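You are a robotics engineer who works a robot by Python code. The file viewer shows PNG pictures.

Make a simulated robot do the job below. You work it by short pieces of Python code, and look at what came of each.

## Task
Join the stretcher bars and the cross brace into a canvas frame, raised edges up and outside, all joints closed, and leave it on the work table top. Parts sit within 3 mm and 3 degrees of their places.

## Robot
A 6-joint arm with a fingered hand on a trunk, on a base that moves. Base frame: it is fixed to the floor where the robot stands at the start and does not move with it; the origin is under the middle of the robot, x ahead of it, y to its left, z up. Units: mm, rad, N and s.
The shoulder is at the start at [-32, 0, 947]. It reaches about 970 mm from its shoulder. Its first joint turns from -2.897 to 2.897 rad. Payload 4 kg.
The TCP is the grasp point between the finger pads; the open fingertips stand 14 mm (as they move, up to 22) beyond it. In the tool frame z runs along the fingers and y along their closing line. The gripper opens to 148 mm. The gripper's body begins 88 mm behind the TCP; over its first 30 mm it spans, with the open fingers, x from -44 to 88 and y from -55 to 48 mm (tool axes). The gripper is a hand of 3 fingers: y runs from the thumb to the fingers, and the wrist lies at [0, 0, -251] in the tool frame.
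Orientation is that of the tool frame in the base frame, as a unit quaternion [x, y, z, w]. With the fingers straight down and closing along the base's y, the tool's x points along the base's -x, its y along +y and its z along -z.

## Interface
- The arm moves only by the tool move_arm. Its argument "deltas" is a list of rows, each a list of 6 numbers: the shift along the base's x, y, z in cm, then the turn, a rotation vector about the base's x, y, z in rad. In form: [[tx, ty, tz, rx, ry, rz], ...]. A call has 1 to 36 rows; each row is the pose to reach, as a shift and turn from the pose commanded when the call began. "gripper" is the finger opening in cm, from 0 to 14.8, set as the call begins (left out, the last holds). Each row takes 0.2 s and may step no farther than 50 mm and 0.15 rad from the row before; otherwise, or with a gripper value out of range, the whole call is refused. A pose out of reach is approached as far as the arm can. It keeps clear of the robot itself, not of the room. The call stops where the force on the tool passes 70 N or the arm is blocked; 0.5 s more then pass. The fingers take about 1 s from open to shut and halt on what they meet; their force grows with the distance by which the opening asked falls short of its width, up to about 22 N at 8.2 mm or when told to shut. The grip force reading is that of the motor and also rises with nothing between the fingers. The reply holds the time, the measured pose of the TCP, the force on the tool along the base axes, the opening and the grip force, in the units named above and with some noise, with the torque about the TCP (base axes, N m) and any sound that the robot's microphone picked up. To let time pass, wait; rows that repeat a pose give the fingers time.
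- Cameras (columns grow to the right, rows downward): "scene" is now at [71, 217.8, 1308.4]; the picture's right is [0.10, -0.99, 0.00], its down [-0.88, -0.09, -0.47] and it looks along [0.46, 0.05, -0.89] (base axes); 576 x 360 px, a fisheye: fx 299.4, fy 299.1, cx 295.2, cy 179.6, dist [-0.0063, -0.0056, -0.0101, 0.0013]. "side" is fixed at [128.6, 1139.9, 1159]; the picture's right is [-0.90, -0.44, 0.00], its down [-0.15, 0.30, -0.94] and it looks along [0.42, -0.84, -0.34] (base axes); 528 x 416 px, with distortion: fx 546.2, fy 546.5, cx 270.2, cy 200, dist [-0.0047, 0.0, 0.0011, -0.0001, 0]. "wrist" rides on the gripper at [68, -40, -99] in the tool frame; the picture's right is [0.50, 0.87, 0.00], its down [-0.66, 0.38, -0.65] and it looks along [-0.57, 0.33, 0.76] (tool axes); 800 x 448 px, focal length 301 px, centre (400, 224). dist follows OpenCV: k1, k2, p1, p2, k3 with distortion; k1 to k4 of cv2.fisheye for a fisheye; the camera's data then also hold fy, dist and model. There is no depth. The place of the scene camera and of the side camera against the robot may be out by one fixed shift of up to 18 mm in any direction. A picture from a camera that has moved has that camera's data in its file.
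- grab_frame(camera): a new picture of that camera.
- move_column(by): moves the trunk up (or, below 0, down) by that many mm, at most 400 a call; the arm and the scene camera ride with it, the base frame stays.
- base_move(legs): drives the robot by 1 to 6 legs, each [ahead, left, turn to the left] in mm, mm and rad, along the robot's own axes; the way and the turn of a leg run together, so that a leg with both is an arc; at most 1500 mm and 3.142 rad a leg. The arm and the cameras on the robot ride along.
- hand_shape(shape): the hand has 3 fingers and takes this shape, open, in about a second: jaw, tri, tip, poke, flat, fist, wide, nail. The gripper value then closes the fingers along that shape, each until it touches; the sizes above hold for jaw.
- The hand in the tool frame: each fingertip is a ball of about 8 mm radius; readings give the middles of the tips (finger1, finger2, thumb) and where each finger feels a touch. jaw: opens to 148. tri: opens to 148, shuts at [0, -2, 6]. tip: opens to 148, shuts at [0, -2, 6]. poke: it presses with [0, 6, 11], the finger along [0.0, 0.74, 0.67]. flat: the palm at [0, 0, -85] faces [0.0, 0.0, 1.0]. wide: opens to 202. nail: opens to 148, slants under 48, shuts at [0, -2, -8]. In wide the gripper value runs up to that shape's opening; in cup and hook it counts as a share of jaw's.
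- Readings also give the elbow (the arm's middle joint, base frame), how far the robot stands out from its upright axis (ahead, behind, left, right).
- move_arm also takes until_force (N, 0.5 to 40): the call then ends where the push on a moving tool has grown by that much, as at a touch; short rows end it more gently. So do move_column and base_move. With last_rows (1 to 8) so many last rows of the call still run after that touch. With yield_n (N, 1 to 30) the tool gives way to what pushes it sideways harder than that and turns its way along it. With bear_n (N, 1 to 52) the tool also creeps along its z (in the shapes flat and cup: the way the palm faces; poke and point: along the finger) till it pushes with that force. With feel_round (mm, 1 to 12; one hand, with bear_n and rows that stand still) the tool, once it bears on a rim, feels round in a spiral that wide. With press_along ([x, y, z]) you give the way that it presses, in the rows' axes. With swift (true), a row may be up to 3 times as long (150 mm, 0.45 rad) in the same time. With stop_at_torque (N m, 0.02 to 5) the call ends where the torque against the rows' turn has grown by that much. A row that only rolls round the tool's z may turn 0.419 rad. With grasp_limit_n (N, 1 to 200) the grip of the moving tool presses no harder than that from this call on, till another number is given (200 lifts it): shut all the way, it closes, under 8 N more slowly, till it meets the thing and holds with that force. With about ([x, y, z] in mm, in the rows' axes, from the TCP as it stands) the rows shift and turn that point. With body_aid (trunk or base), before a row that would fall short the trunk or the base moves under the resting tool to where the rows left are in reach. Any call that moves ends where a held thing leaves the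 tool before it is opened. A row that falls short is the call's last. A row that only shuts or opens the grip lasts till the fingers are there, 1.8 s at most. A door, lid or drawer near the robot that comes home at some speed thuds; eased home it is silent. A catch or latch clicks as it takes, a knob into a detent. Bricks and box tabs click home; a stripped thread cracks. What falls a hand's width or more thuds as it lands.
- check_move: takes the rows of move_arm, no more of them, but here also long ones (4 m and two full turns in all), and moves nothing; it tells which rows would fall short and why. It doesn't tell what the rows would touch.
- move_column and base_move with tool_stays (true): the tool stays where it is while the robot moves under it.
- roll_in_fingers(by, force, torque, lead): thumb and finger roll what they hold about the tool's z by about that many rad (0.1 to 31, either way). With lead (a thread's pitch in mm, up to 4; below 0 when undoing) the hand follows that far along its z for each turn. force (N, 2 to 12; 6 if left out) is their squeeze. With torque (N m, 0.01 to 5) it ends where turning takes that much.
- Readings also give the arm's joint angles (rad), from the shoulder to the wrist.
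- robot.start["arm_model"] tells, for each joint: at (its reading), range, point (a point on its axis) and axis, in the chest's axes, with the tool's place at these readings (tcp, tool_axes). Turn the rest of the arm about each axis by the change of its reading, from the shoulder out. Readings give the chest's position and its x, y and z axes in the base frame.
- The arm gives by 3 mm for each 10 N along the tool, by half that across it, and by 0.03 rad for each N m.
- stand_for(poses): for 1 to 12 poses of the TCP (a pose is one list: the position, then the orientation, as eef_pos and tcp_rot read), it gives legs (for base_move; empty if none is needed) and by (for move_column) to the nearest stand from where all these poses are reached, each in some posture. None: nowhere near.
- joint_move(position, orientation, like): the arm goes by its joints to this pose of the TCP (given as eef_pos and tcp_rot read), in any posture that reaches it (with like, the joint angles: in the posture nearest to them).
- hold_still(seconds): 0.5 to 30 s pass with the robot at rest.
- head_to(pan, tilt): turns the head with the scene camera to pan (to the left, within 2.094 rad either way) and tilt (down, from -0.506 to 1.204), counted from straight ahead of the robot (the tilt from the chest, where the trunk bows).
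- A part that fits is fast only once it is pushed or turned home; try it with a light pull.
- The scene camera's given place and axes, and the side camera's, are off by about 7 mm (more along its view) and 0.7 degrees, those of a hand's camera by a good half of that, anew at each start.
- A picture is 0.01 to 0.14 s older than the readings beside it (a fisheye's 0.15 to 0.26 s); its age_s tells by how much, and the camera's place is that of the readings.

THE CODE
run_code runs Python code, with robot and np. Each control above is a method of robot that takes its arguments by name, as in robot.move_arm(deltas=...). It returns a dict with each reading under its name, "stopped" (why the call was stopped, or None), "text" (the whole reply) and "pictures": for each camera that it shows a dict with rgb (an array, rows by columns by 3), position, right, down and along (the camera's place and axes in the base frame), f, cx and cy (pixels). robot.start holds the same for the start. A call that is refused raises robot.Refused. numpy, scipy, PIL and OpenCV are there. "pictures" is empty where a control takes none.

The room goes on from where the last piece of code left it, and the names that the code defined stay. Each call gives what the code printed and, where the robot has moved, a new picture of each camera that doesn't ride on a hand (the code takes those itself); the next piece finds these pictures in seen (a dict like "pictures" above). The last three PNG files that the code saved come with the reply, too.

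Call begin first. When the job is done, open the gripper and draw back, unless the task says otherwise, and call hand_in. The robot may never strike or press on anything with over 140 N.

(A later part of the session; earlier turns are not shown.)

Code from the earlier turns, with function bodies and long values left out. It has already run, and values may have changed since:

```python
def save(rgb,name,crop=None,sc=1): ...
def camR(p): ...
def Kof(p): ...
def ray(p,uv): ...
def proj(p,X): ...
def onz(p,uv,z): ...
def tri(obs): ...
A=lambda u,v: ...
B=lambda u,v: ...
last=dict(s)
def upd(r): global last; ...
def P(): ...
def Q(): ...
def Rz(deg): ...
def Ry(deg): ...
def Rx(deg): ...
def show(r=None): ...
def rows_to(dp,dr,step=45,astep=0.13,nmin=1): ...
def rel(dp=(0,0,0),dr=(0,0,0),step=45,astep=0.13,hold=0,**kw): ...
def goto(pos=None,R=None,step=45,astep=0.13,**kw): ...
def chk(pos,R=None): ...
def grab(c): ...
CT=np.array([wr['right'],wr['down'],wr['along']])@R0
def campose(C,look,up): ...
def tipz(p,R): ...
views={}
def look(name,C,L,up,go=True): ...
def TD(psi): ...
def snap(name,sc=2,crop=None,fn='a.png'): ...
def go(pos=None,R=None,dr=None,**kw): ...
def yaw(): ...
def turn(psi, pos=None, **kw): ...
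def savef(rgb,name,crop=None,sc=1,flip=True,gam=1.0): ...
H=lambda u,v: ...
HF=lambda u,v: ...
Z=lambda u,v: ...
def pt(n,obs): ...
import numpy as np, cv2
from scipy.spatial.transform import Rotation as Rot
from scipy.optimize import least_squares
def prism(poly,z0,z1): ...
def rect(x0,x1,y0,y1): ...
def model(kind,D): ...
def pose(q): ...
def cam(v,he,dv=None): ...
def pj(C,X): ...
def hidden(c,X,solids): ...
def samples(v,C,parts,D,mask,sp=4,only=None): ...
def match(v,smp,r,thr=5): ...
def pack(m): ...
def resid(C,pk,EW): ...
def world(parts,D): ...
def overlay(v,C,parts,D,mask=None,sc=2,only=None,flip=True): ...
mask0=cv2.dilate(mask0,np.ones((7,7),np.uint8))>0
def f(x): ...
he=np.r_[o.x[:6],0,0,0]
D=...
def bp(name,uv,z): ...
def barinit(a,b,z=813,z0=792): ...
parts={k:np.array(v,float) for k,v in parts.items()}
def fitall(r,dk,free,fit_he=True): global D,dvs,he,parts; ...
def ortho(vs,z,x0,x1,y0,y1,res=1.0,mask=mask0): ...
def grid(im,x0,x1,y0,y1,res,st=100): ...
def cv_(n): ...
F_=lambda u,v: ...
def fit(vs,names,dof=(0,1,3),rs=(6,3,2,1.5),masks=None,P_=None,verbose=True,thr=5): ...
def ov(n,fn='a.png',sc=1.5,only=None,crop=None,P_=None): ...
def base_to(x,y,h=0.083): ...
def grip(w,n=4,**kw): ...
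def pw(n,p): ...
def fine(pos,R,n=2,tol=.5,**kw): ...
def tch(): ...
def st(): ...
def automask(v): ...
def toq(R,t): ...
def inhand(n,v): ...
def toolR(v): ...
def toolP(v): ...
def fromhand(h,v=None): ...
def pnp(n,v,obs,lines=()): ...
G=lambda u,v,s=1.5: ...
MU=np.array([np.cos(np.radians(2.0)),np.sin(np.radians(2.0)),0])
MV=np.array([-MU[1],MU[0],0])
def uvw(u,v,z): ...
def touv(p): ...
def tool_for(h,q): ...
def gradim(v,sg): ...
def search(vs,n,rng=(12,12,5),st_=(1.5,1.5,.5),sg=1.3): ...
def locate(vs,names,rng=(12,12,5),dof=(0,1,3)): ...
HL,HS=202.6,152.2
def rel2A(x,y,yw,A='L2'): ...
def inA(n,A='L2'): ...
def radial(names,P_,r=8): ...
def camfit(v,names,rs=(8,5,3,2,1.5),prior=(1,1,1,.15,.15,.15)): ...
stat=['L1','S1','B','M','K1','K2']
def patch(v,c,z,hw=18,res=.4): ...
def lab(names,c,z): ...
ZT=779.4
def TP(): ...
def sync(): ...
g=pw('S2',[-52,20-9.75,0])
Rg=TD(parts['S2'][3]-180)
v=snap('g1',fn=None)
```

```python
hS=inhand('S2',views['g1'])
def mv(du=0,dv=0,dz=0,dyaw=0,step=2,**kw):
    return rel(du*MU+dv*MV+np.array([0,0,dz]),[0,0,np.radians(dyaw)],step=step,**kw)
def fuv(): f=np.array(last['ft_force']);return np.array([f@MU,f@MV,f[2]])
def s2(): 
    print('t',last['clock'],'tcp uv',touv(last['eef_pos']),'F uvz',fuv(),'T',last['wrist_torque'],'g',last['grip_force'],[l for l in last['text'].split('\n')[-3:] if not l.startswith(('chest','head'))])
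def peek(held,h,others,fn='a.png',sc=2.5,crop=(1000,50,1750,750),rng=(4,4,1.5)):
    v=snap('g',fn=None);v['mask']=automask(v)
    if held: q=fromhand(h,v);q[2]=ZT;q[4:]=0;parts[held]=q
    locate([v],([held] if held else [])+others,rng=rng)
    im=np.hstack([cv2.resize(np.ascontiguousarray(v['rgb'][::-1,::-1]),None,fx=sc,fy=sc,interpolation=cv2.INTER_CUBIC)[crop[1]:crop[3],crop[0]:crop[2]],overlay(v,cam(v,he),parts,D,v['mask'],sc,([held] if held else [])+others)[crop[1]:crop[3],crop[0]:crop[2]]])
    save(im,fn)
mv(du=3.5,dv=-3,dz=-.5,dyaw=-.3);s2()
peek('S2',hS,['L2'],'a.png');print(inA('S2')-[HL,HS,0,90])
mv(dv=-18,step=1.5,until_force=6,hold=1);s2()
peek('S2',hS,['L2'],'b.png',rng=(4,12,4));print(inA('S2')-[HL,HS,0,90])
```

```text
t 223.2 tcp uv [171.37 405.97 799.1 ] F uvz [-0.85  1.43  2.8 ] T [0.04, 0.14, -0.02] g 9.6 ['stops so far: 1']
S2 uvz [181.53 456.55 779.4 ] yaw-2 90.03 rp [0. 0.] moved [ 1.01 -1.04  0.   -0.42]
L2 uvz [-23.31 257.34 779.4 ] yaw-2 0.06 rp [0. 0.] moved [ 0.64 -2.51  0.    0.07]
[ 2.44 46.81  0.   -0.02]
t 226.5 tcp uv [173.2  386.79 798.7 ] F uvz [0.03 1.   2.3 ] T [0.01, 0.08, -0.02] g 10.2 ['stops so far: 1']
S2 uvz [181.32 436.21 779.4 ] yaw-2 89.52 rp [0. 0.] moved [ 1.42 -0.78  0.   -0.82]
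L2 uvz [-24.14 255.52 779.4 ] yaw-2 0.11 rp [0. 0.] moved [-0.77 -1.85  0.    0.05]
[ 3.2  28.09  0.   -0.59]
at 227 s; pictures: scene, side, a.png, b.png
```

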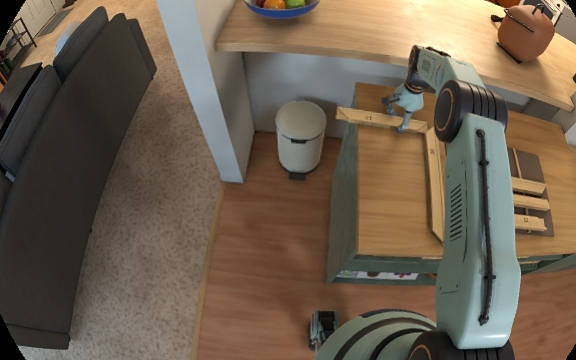

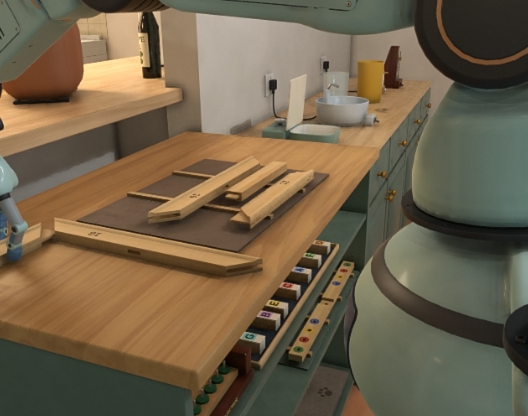

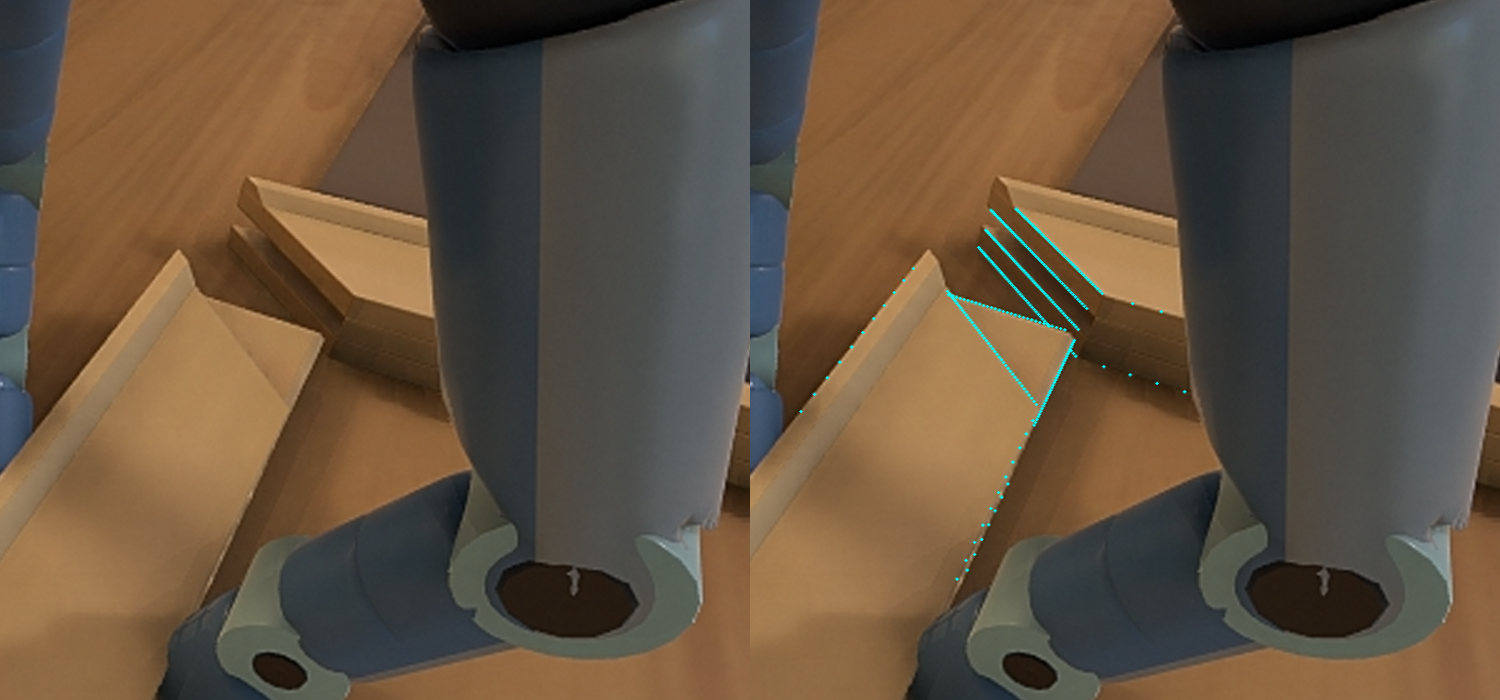

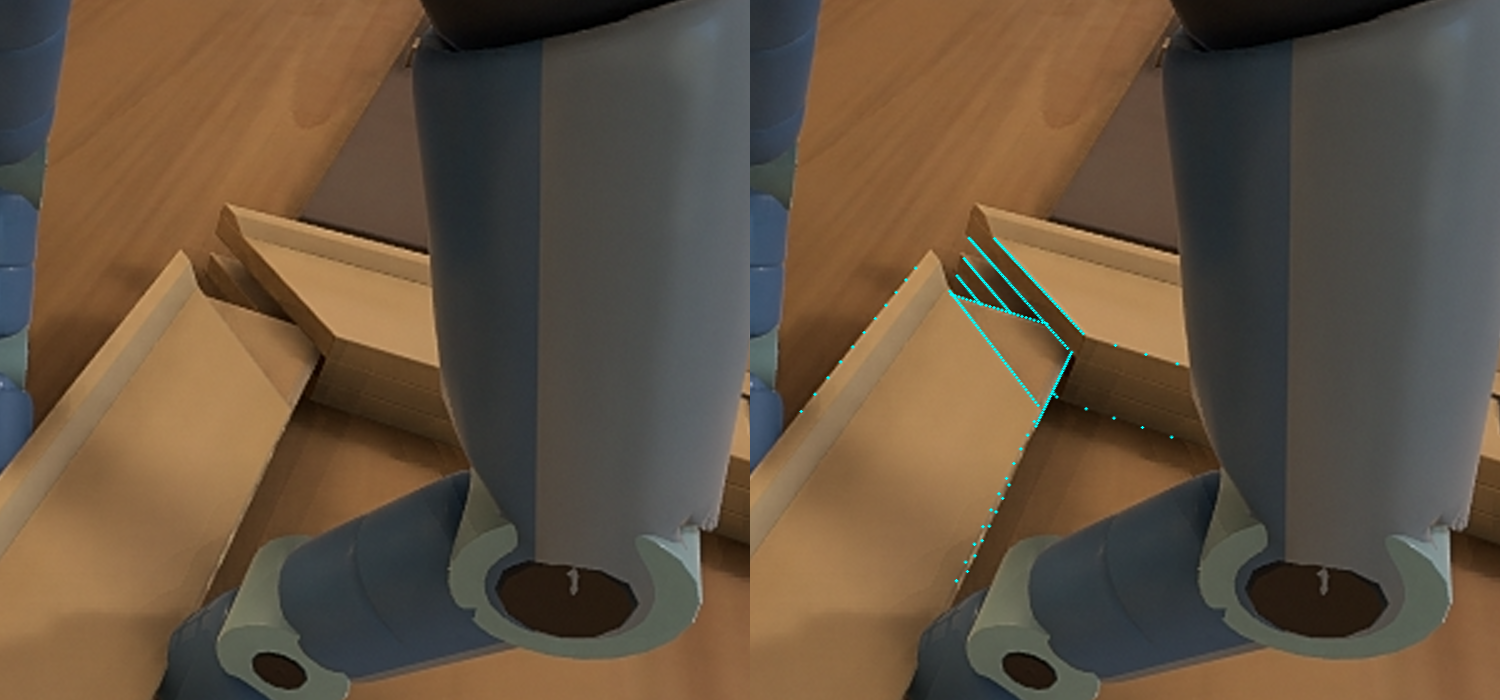

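```python
mv(du=-2.5,dv=-16,step=1.5,until_force=6,hold=1);s2()
peek('S2',hS,['L2'],'a.png',rng=(4,14,4));print(inA('S2')-[HL,HS,0,90])
```

```text
t 229.9 tcp uv [169.18 371.82 799.6 ] F uvz [-0.14  1.61  1.5 ] T [0.02, 0.05, -0.04] g 9.4 ['stops so far: 1']
S2 uvz [181.11 420.08 779.4 ] yaw-2 89.68 rp [0. 0.] moved [ 1.45 -2.35  0.   -0.7 ]
L2 uvz [-23.06 251.54 779.4 ] yaw-2 -1.23 rp [0. 0.] moved [ 1.21 -3.94  0.   -1.34]
[-2.09 20.68  0.    0.91]
at 230 s; pictures: scene, side, a.png
```

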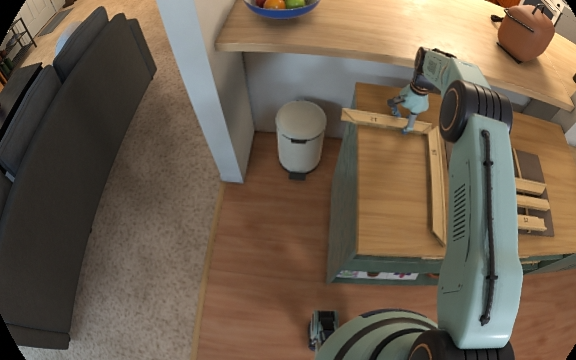

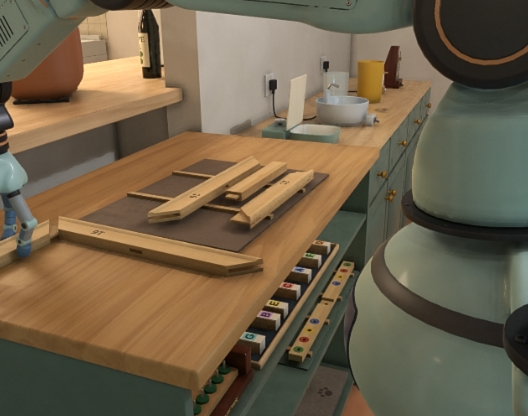

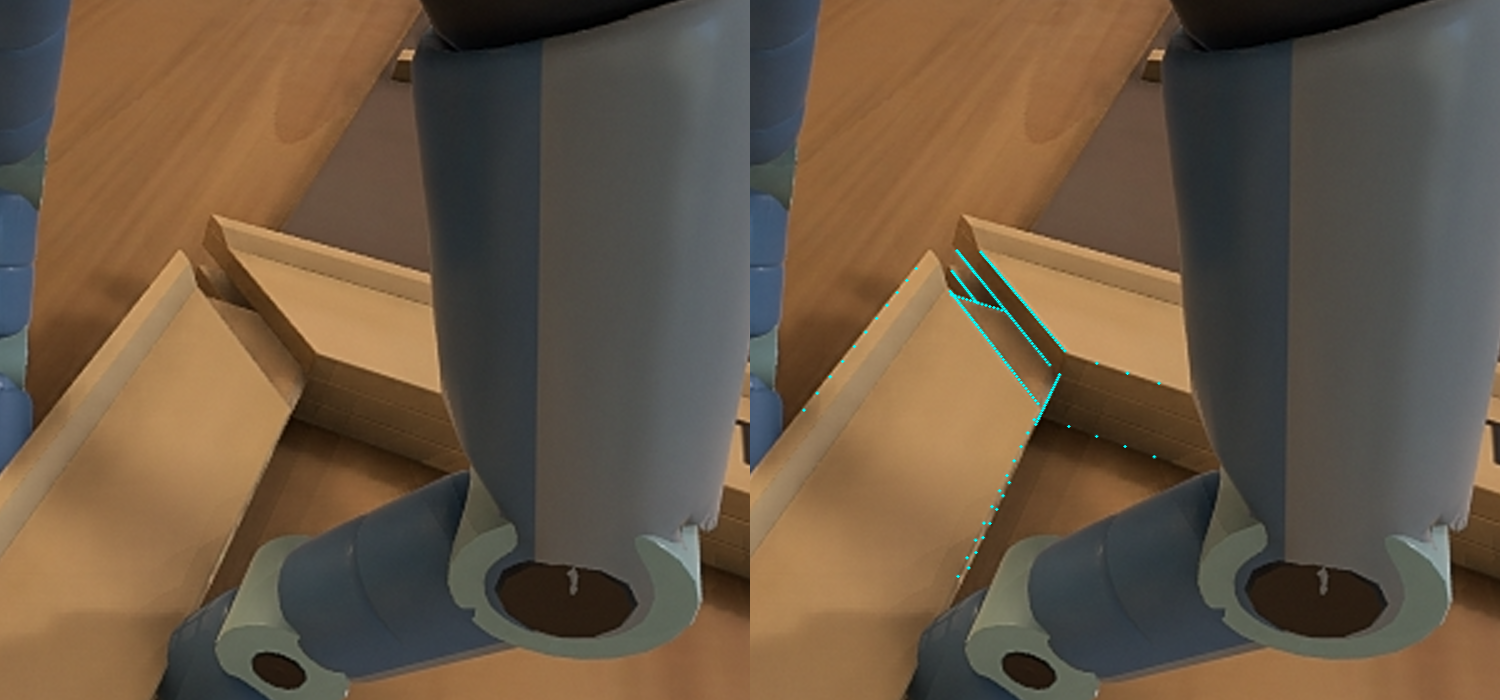

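```python
mv(dv=-18,step=1.5,until_force=5,hold=1);s2()
parts['L2'][3]-=3; parts['L2'][:3]-=7*MV
peek('S2',hS,['L2'],'a.png',rng=(4,10,4));print(inA('S2')-[HL,HS,0,90])
mv(dv=-16,step=1.5,until_force=5,hold=1);s2()
peek('S2',hS,['L2'],'b.png',rng=(4,10,4));print(inA('S2')-[HL,HS,0,90])
```

```text
t 233.2 tcp uv [169.74 353.49 797.8 ] F uvz [0.33 0.79 2.4 ] T [-0.01, 0.1, -0.03] g 9.9 ['stops so far: 1']
S2 uvz [178.65 404.3  779.4 ] yaw-2 90.09 rp [0. 0.] moved [ 0.38 -0.54  0.   -0.32]
L2 uvz [-26.   245.21 779.4 ] yaw-2 -3.57 rp [0. 0.] moved [-2.96  0.56  0.    0.66]
[-8.25 19.32  0.    3.66]
t 236.3 tcp uv [169.66 336.88 798.8 ] F uvz [-0.95  1.43  1.  ] T [-0.01, 0.04, -0.04] g 10.0 ['stops so far: 1']
S2 uvz [179.88 386.6  779.4 ] yaw-2 89.89 rp [0. 0.] moved [ 1.25 -2.63  0.   -0.55]
L2 uvz [-26.49 239.49 779.4 ] yaw-2 -4.9 rp [0. 0.] moved [-0.29 -5.73  0.   -1.33]
[-9.56 12.01  0.    4.79]
at 237 s; pictures: scene, side, a.png, b.png
```

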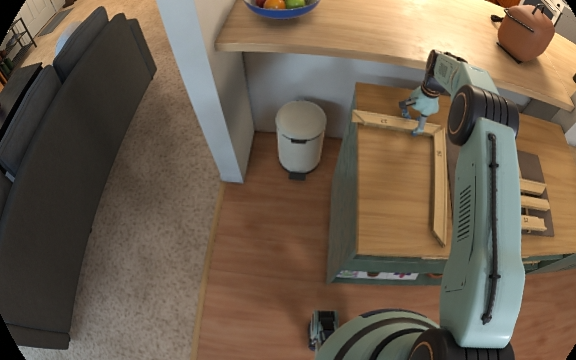

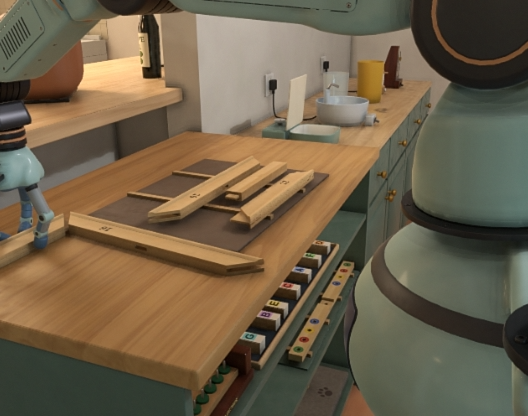

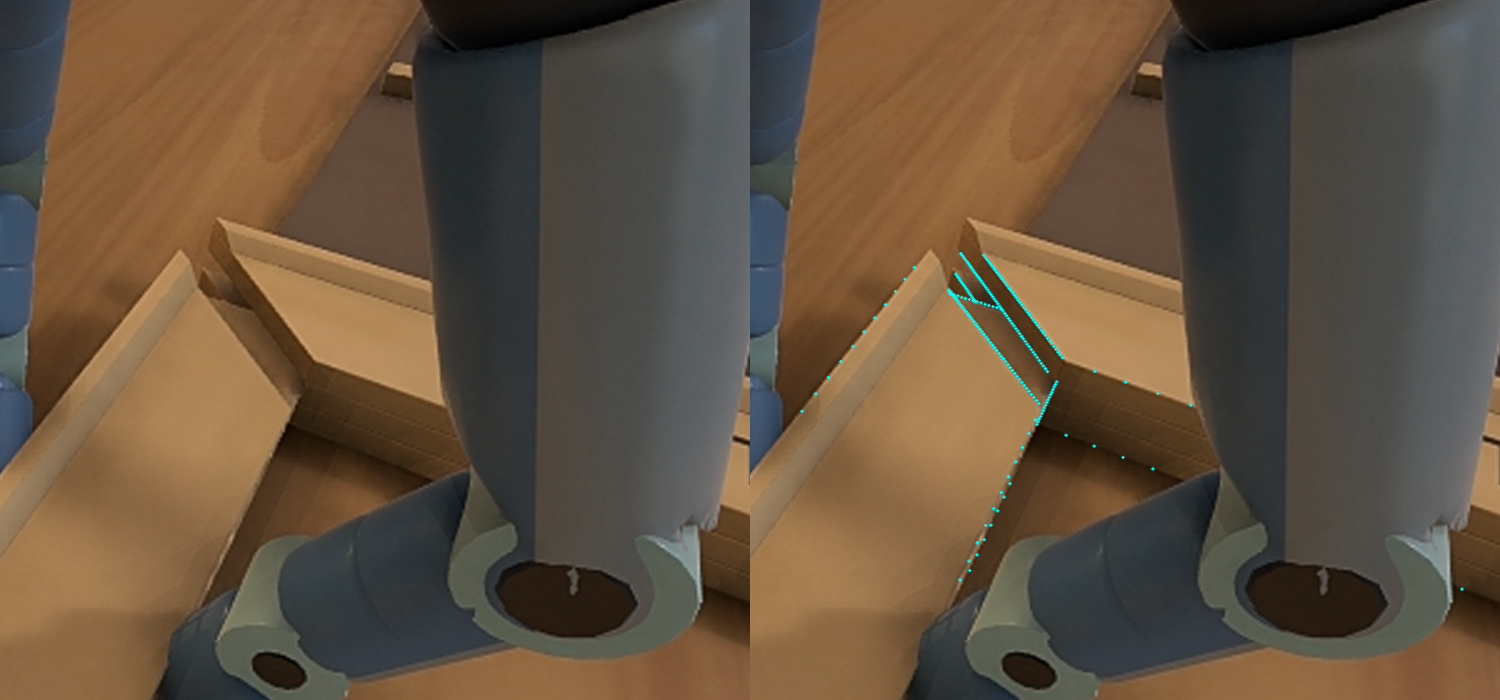

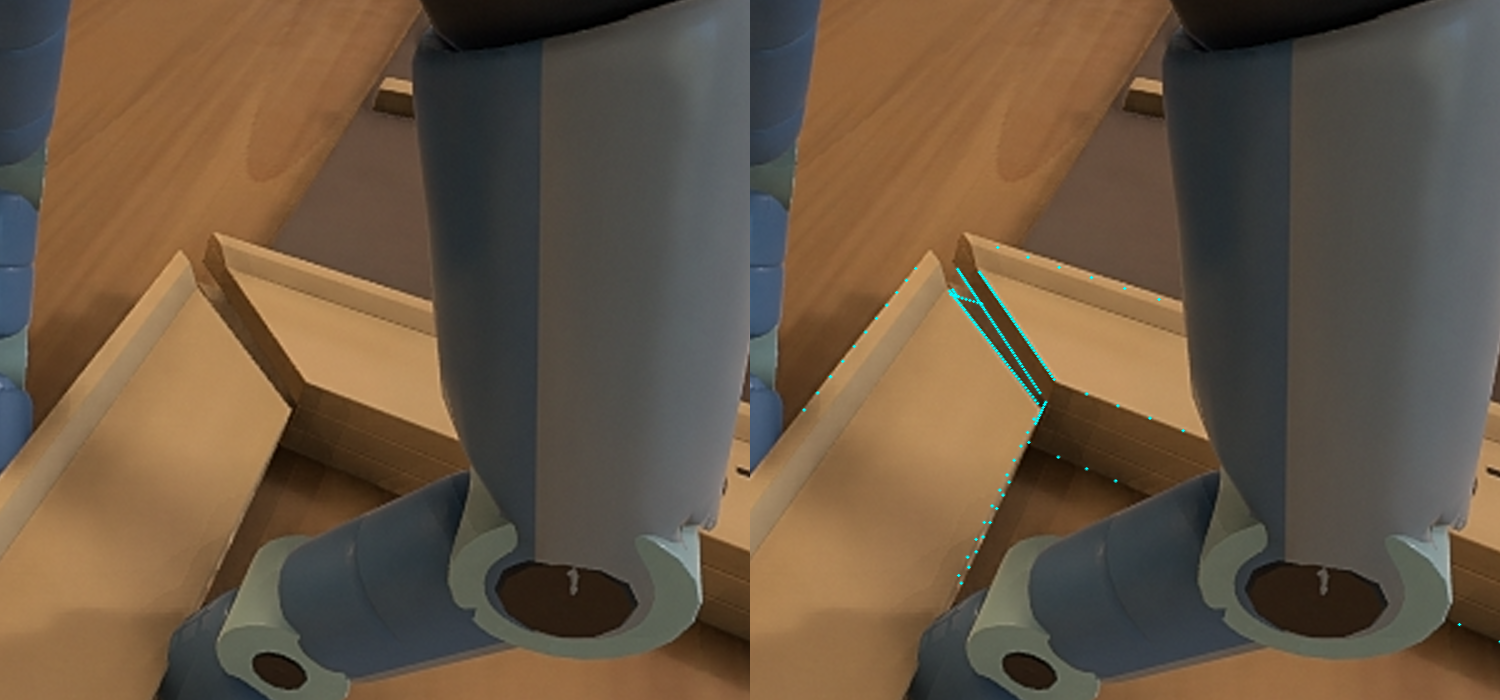

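```python
grip(54,3);grip(75,3);rel([0,0,45],step=10);grip(148)
turn(2,uvw(-70,385,850)); sync()
go(uvw(-70,385,797.5),step=8,until_force=3,hold=1); s2()
mv(dv=-36,step=1.5,until_force=5); s2(); print(last['fingertips'],last.get('touch'))
upd(robot.hold_still(seconds=.5)); s2()
v=snap('g',fn=None);savef(v['rgb'],'a.png',None,1.5)
```

```text
t 248.4 tcp uv [-68.61 384.73 798.8 ] F uvz [-0.59  0.22  0.2 ] T [0.01, 0.0, 0.03] g 0.1 ['stops so far: 1']
t 253.8 tcp uv [-69.95 352.16 797.8 ] F uvz [-0.85  4.23 -0.7 ] T [0.04, 0.03, -0.02] g 0.0 ['stops so far: 1', "stopped in row 24: the force on the tool changed by as much as was asked; the commanded pose now lies on the row's line, as far along as the tool got"]
[[71.3, 40.3, 5.8], [-71.2, 41.1, 6.3], [0.0, -81.8, 6.5]] [None, None, [0.2, -88.0, 6.8]]
t 254.4 tcp uv [-69.95 352.36 797.8 ] F uvz [ 0.65  4.38 -0.6 ] T [0.11, 0.04, -0.03] g 0.0 ['stops so far: 1']
at 255 s; pictures: scene, side, a.png
```

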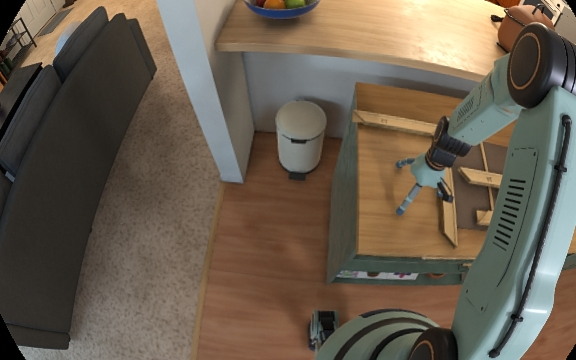

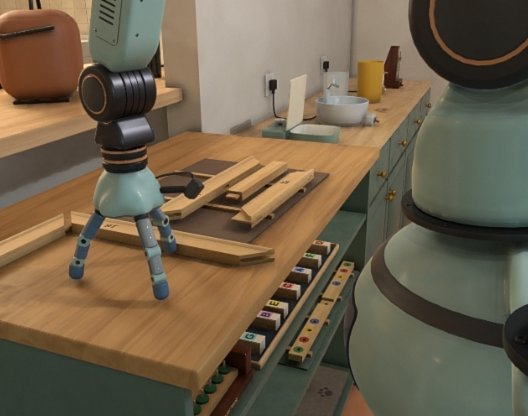

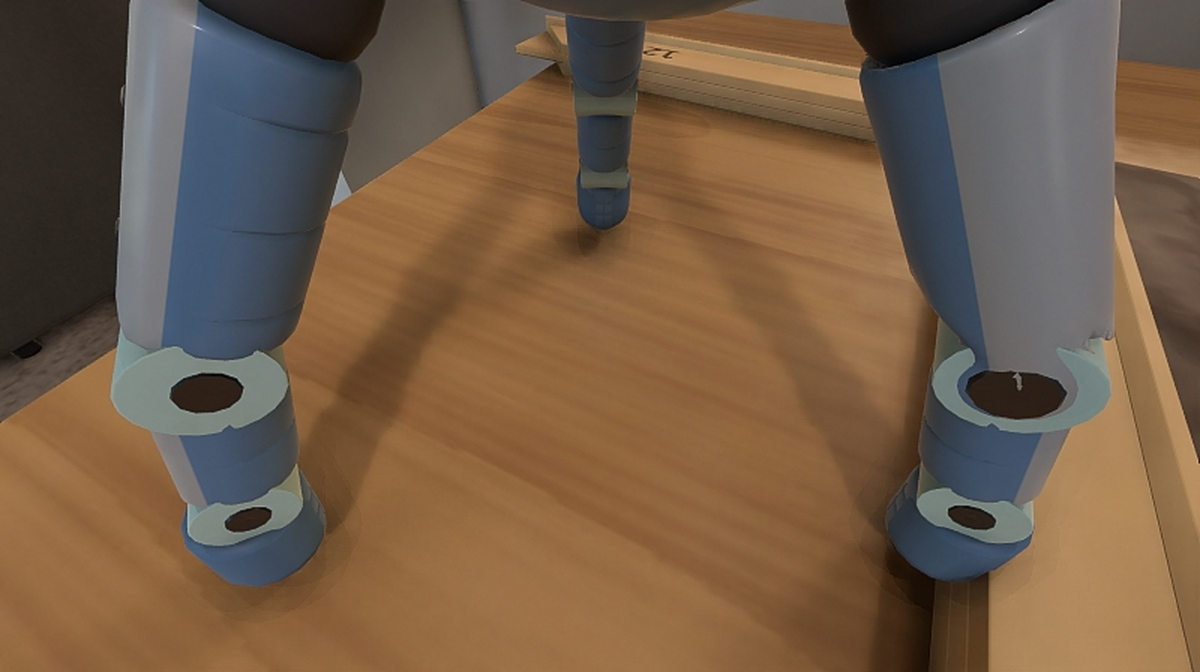

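```python
mv(dv=10,step=5); rel([0,0,70],step=20)
turn(-30,uvw(40,330,880)); snap('b1',fn=None)
turn(-88,uvw(120,350,865)); snap('b2',fn=None)
parts['L2']=np.r_[uvw(-27,225,ZT),2,0,0]
locate(['b1','b2'],['L2','S2'],rng=(10,10,5)); 
def joint(n,A,sx):
    # offset of the short bar's tip from the long bar's tip, in the long bar's axes (outward along, inward across)
    R,t=pose(parts[A]); tips=[R.T@(pw(n,[s_*HS,0,0])-t) for s_ in(1,-1)]; p=min(tips,key=lambda x:abs(x[1]))
    return np.array([p[0]*np.sign(p[0])-HL,p[1],(parts[n][3]-parts[A][3])%180-90])
print(joint('S2','L2',1)); print(camfit(views['b2'],stat)); ov('b2')
```

```text
L2 uvz [-24.51 220.97 779.4 ] yaw-2 0.08 rp [0. 0.] moved [ 2.63 -3.94  0.    0.08]
S2 uvz [180.19 388.45 779.4 ] yaw-2 89.86 rp [0. 0.] moved [ 0.25  1.86  0.   -0.03]
[ 1.74 14.98 -0.23]
(array([ 2.11,  4.46, -0.05, -0.  , -0.04, -0.25]), np.float64(0.10475897602725215))
at 261 s; pictures: scene, side, a.png
```

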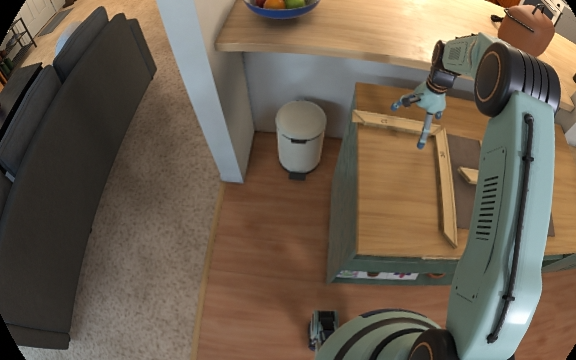

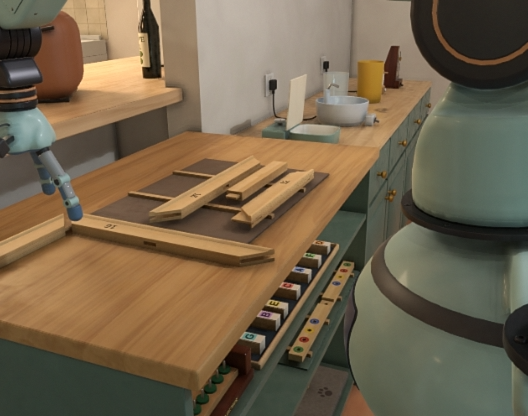

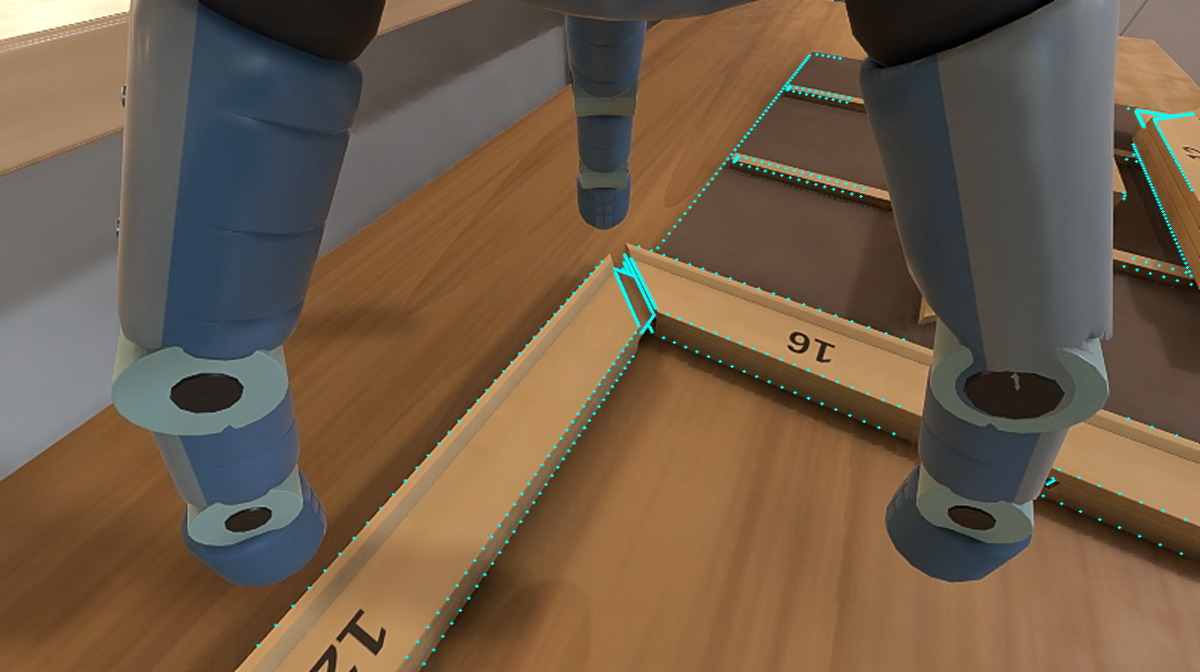

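```python
def shiftstat(names,vs):
    # rigid shift of the mat and what lies on it
    vs=[views[v] for v in vs];Cs=[cam(v,he) for v in vs]
    for r in (8,5,3,2,1.5):
        pk=[pack(match(v,samples(v,C,parts,D,v.get('mask',mask0),4,names),r,8)) for v,C in zip(vs,Cs)]
        def app(x):
            o={}
            for n in names:
                q=parts[n].copy();c=parts['M'][:3];q[:3]=c+Rz(x[2]).apply(q[:3]-c)+[x[0],x[1],0];q[3]+=x[2];o[n]=q
            return o
        o=least_squares(lambda x:np.concatenate([resid(C,k,world(app(x),D)) for C,k in zip(Cs,pk)]+[x*.05]),np.zeros(3),loss='cauchy',f_scale=max(.4,r/4));parts.update(app(o.x))
    print('mat',touv(parts['M']),parts['M'][3])
shiftstat(stat,['b1','b2'])
def grasp_flat(n,x=0,wopen=75,wc=(50,42),flip=True,z=797.5,yc=None):
    yc=(20-9.75 if flip else 29.75) if yc is None else yc
    g=pw(n,[x,yc,0]);g[2]=z;ps=parts[n][3]-(180 if flip else 0)
    turn(ps,g+[0,0,50]);grip(wopen);Rg=TD(ps)
    sync();go(g+[0,0,26],Rg,hold=1);sync();goto(g,Rg,step=3,until_force=3,hold=1);sync();print('grasp err',touv(P())-touv(g),last['stopped'])
    for w_ in wc: grip(w_,3)
    st()
grasp_flat('S2',-52)
peek(None,None,['S2','L2'],'a.png');print(joint('S2','L2',1));hS=inhand('S2',views['g'])
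j=joint('S2','L2',1)
mv(du=-j[0],dv=-10,step=1,until_force=5,hold=1);s2()
peek('S2',hS,['L2'],'b.png');print(joint('S2','L2',1))
```

```text
mat [ -0.46  -5.33 784.75] 92.13190999967613
grasp err [ 0.15  0.49 -0.6 ] None
t 270.2 pos [855.1, 593.5, 796.8] dR(deg) [ -0.13   0.13 -87.89] F [-1.1, 0.1, 0.1] T [-0.03, 0.04, -0.01] w 47.4 g 15.8 stop None
   tips [[12.0, 14.7, 1.0], [-12.0, 14.9, 1.0], [-0.2, -34.9, 4.8]] touch [[12.1, 9.8, 0.9], [-12.3, 10.3, 1.1], [-0.4, -29.7, 5.1]] []
S2 uvz [179.76 385.84 779.4 ] yaw-2 89.84 rp [0. 0.] moved [-0.34 -2.63  0.   -0.02]
L2 uvz [-25.86 220.35 779.4 ] yaw-2 0.09 rp [0. 0.] moved [-1.33 -0.67  0.    0.01]
[ 2.61 12.96 -0.25]
t 273.4 tcp uv [167.64 327.65 797.6 ] F uvz [ 0.3   2.89 -0.3 ] T [0.0, 0.12, 0.03] g 15.8 ['stops so far: 1']
S2 uvz [177.55 377.38 779.4 ] yaw-2 90.51 rp [0. 0.] moved [-0.55  1.54  0.    0.58]
L2 uvz [-27.32 220.84 779.4 ] yaw-2 0.09 rp [0. 0.] moved [-1.48  0.44  0.   -0.  ]
[3.64 4.02 0.42]
at 274 s; pictures: scene, side, a.png, b.png
```

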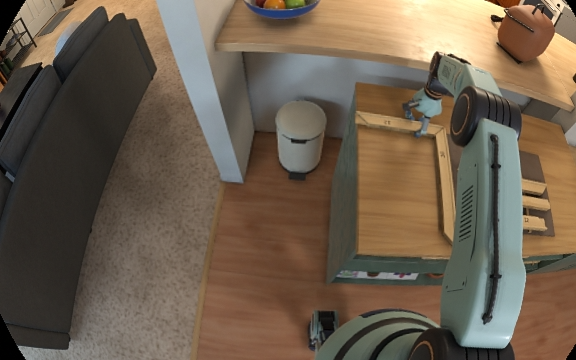

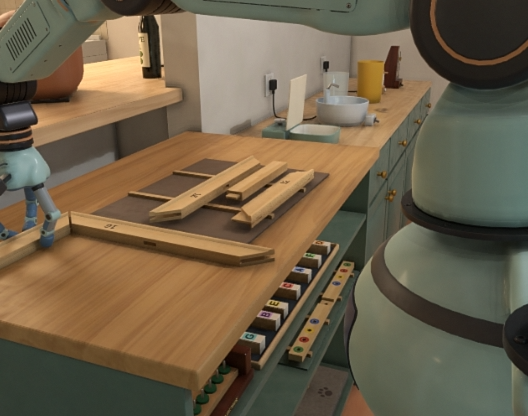

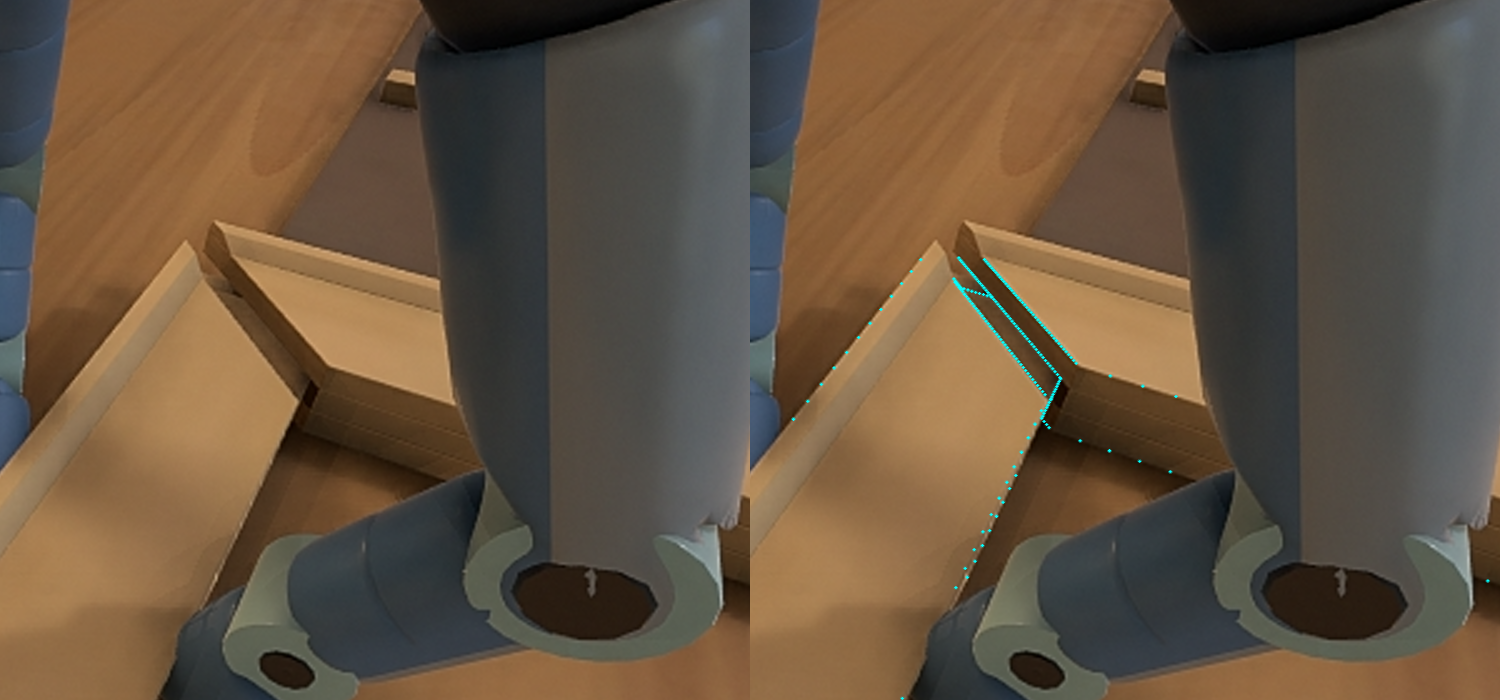

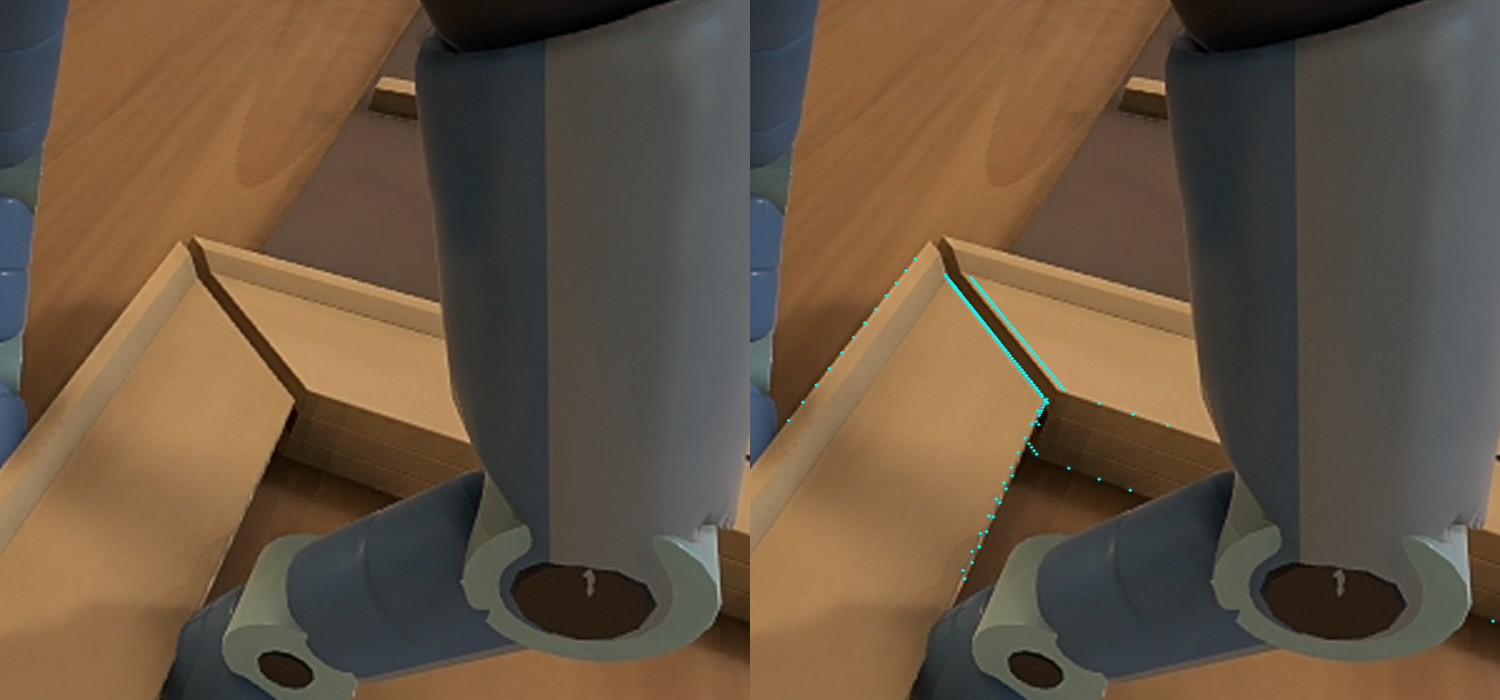

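```python
for k in range(3):
    mv(du=-1.5,dv=-2,step=.7,hold=2);s2()
    peek('S2',hS,['L2'],'abc'[k]+'.png',crop=(1000,200,1600,600));print(joint('S2','L2',1))
print(last['text'])
```

```text
t 275.3 tcp uv [165.87 325.81 796.4 ] F uvz [ 2.24  1.12 -0.8 ] T [0.01, 0.09, 0.0] g 15.9 ['stops so far: 1']
S2 uvz [174.76 371.49 779.4 ] yaw-2 90.97 rp [0. 0.] moved [-0.98 -2.73  0.    1.07]
L2 uvz [-26.12 219.19 779.4 ] yaw-2 0.12 rp [0. 0.] moved [ 1.26 -1.6   0.    0.03]
[ 0.86 -0.31  0.85]
t 277.1 tcp uv [165.39 323.52 798.  ] F uvz [0.79 2.57 0.3 ] T [0.0, 0.04, -0.01] g 13.7 ['stops so far: 1']
S2 uvz [170.93 375.11 779.4 ] yaw-2 91.12 rp [0. 0.] moved [-1.86  1.9   0.    1.27]
L2 uvz [-27.36 221.89 779.4 ] yaw-2 0.21 rp [0. 0.] moved [-1.33  2.65  0.    0.09]
[-1.33  0.3   0.91]
t 278.9 tcp uv [164.34 322.06 798.4 ] F uvz [2.25 4.12 0.6 ] T [0.0, 0.09, 0.0] g 13.2 ['stops so far: 1']
S2 uvz [172.1  372.41 779.4 ] yaw-2 90.93 rp [0. 0.] moved [-1.25  0.9   0.    1.03]
L2 uvz [-29.2  220.49 779.4 ] yaw-2 0.13 rp [0. 0.] moved [-1.79 -1.46  0.   -0.08]
[ 1.17 -0.74  0.8 ]
clock: 279.4
eef_pos: [849.2, 578.3, 798.4]
tcp_rot: [0.694, 0.72, -0.001, 0.0]
ft_force: [1.5, 3.1, 0.4]
mean force: [1.8, 3.68, -0.02]
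wrist_torque: [0.01, 0.08, 0.03]
width: 47.4
grip_force: 14.1
shape: jaw
fingertips: [[13.9, 14.9, 1.6], [-12.9, 14.6, 0.9], [0.1, -36.6, 6.1]]
touch: [[14.5, 9.2, 2.0], [-13.4, 9.8, 1.3], [-0.4, -30.6, 5.6]]
joint angles: [0.182, 1.239, 0.0, 0.789, 0.023, 1.014, -0.15]
elbow: [539.8, 611.1, 1195.9]
trunk travel left (down, up): [-297.0, 19.0]
robot x, y, heading: [181.6, 649.2, 0.08]
stands out: [710.0, 260.0, 337.0, 260.0]
chest position: [136.7, 646.4, 1153.2]
chest axes: [[0.9915, 0.0795, -0.103], [-0.08, 0.9968, -0.0003], [0.1026, 0.0085, 0.9947]]
head pan, tilt: [0.103, 1.087]
stops so far: 1
at 279 s; pictures: scene, side, a.png, b.png, c.png
```

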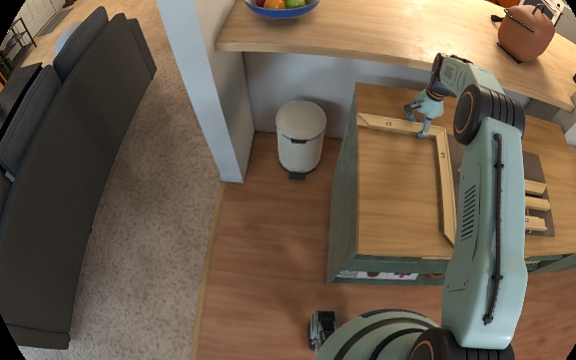

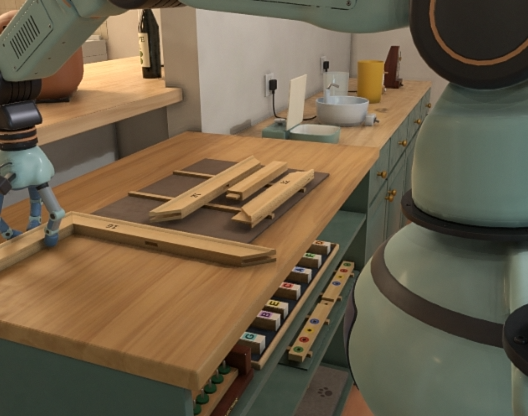

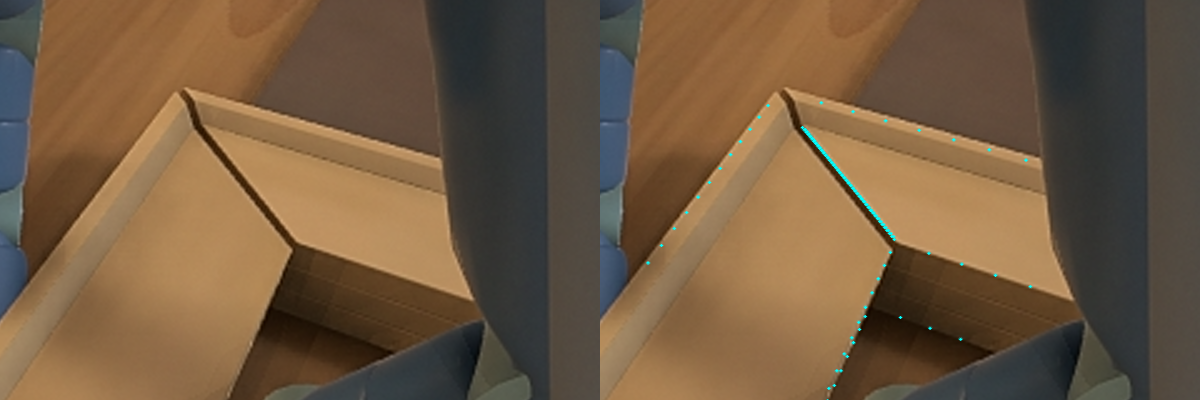

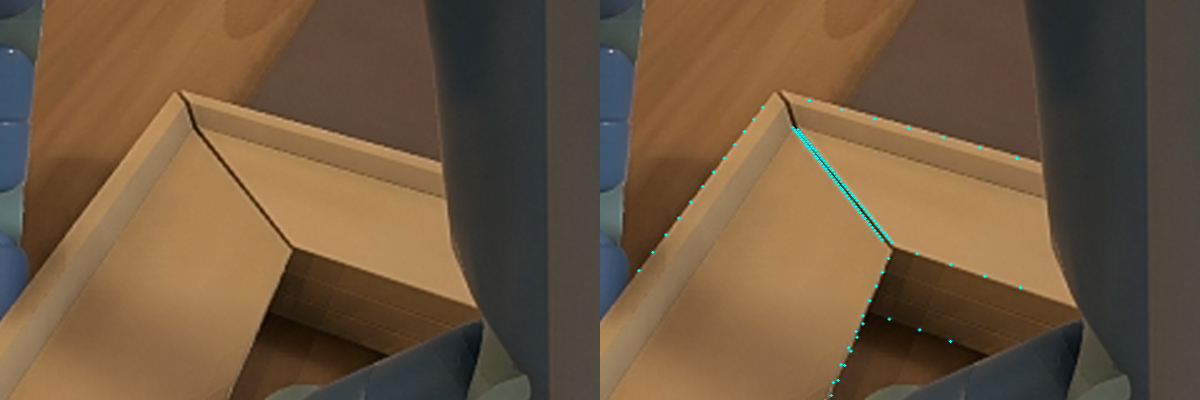

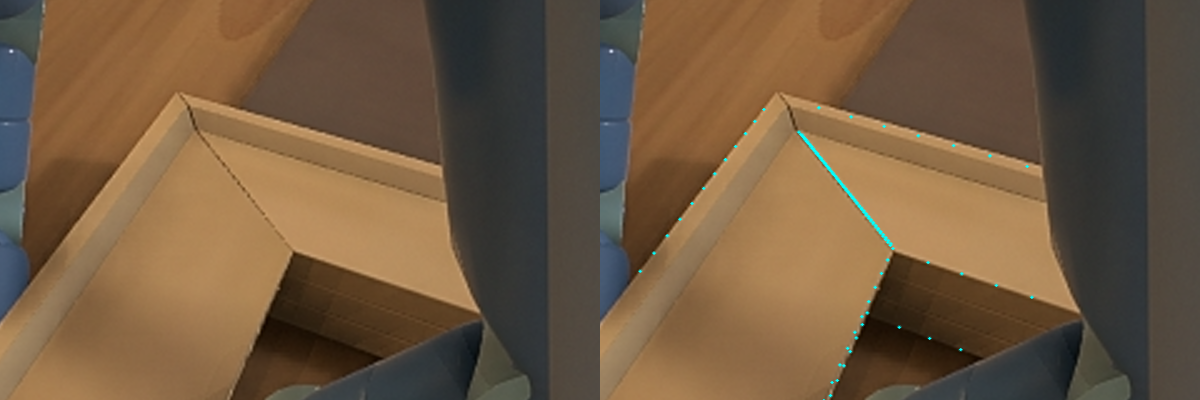

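```python
def pic(fn,crop=(1000,200,1600,600),sc=2.5):
    v=snap('g',fn=None); im=cv2.resize(np.ascontiguousarray(v['rgb'][::-1,::-1]),None,fx=sc,fy=sc,interpolation=cv2.INTER_CUBIC)[crop[1]:crop[3],crop[0]:crop[2]]
    if fn: save(im,fn)
    return im
mv(du=-.5,dv=-2.5,step=.7,hold=2);s2();i1=pic(None)
mv(dv=9,step=1,hold=2);s2();i2=pic(None)
save(np.hstack([i1,i2]),'a.png')
```

```text
t 280.7 tcp uv [162.74 319.31 798.1 ] F uvz [ 1.31  3.26 -0.9 ] T [-0.05, 0.08, 0.02] g 15.7 ['stops so far: 1']
t 283.5 tcp uv [161.87 325.75 795.5 ] F uvz [-0.2   0.01  0.6 ] T [0.01, 0.07, 0.03] g 15.4 ['stops so far: 1']
at 284 s; pictures: scene, side, a.png
```

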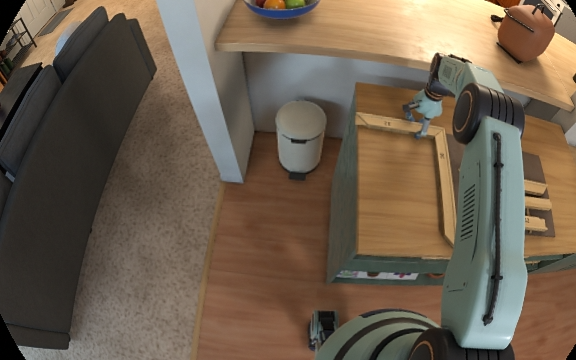

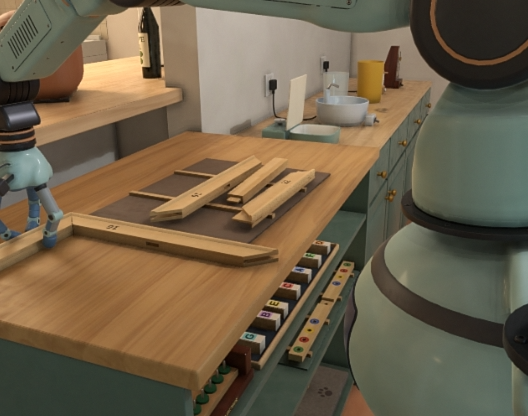

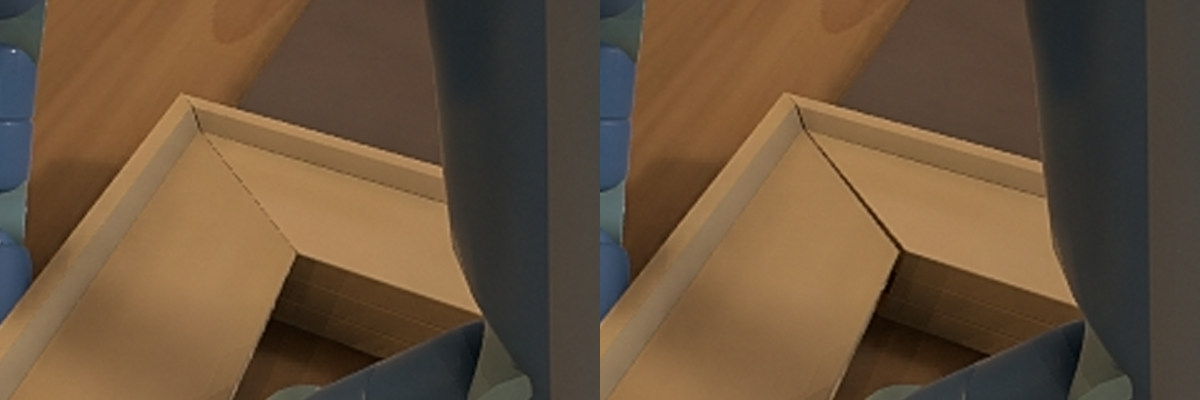

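```python
mv(dv=-7,step=1,hold=2);s2();i1=pic(None)
mv(du=10,step=1,hold=2);s2();i2=pic(None)
save(np.hstack([i1,i2]),'a.png')
```

```text
t 285.9 tcp uv [161.97 320.24 796.  ] F uvz [ 0.86  1.77 -0.6 ] T [-0.03, 0.08, 0.0] g 14.7 ['stops so far: 1']
t 288.9 tcp uv [173.41 320.94 797.1 ] F uvz [-0.12 -0.5   0.5 ] T [0.0, 0.07, -0.06] g 14.2 ['stops so far: 1']
at 289 s; pictures: scene, side, a.png
```

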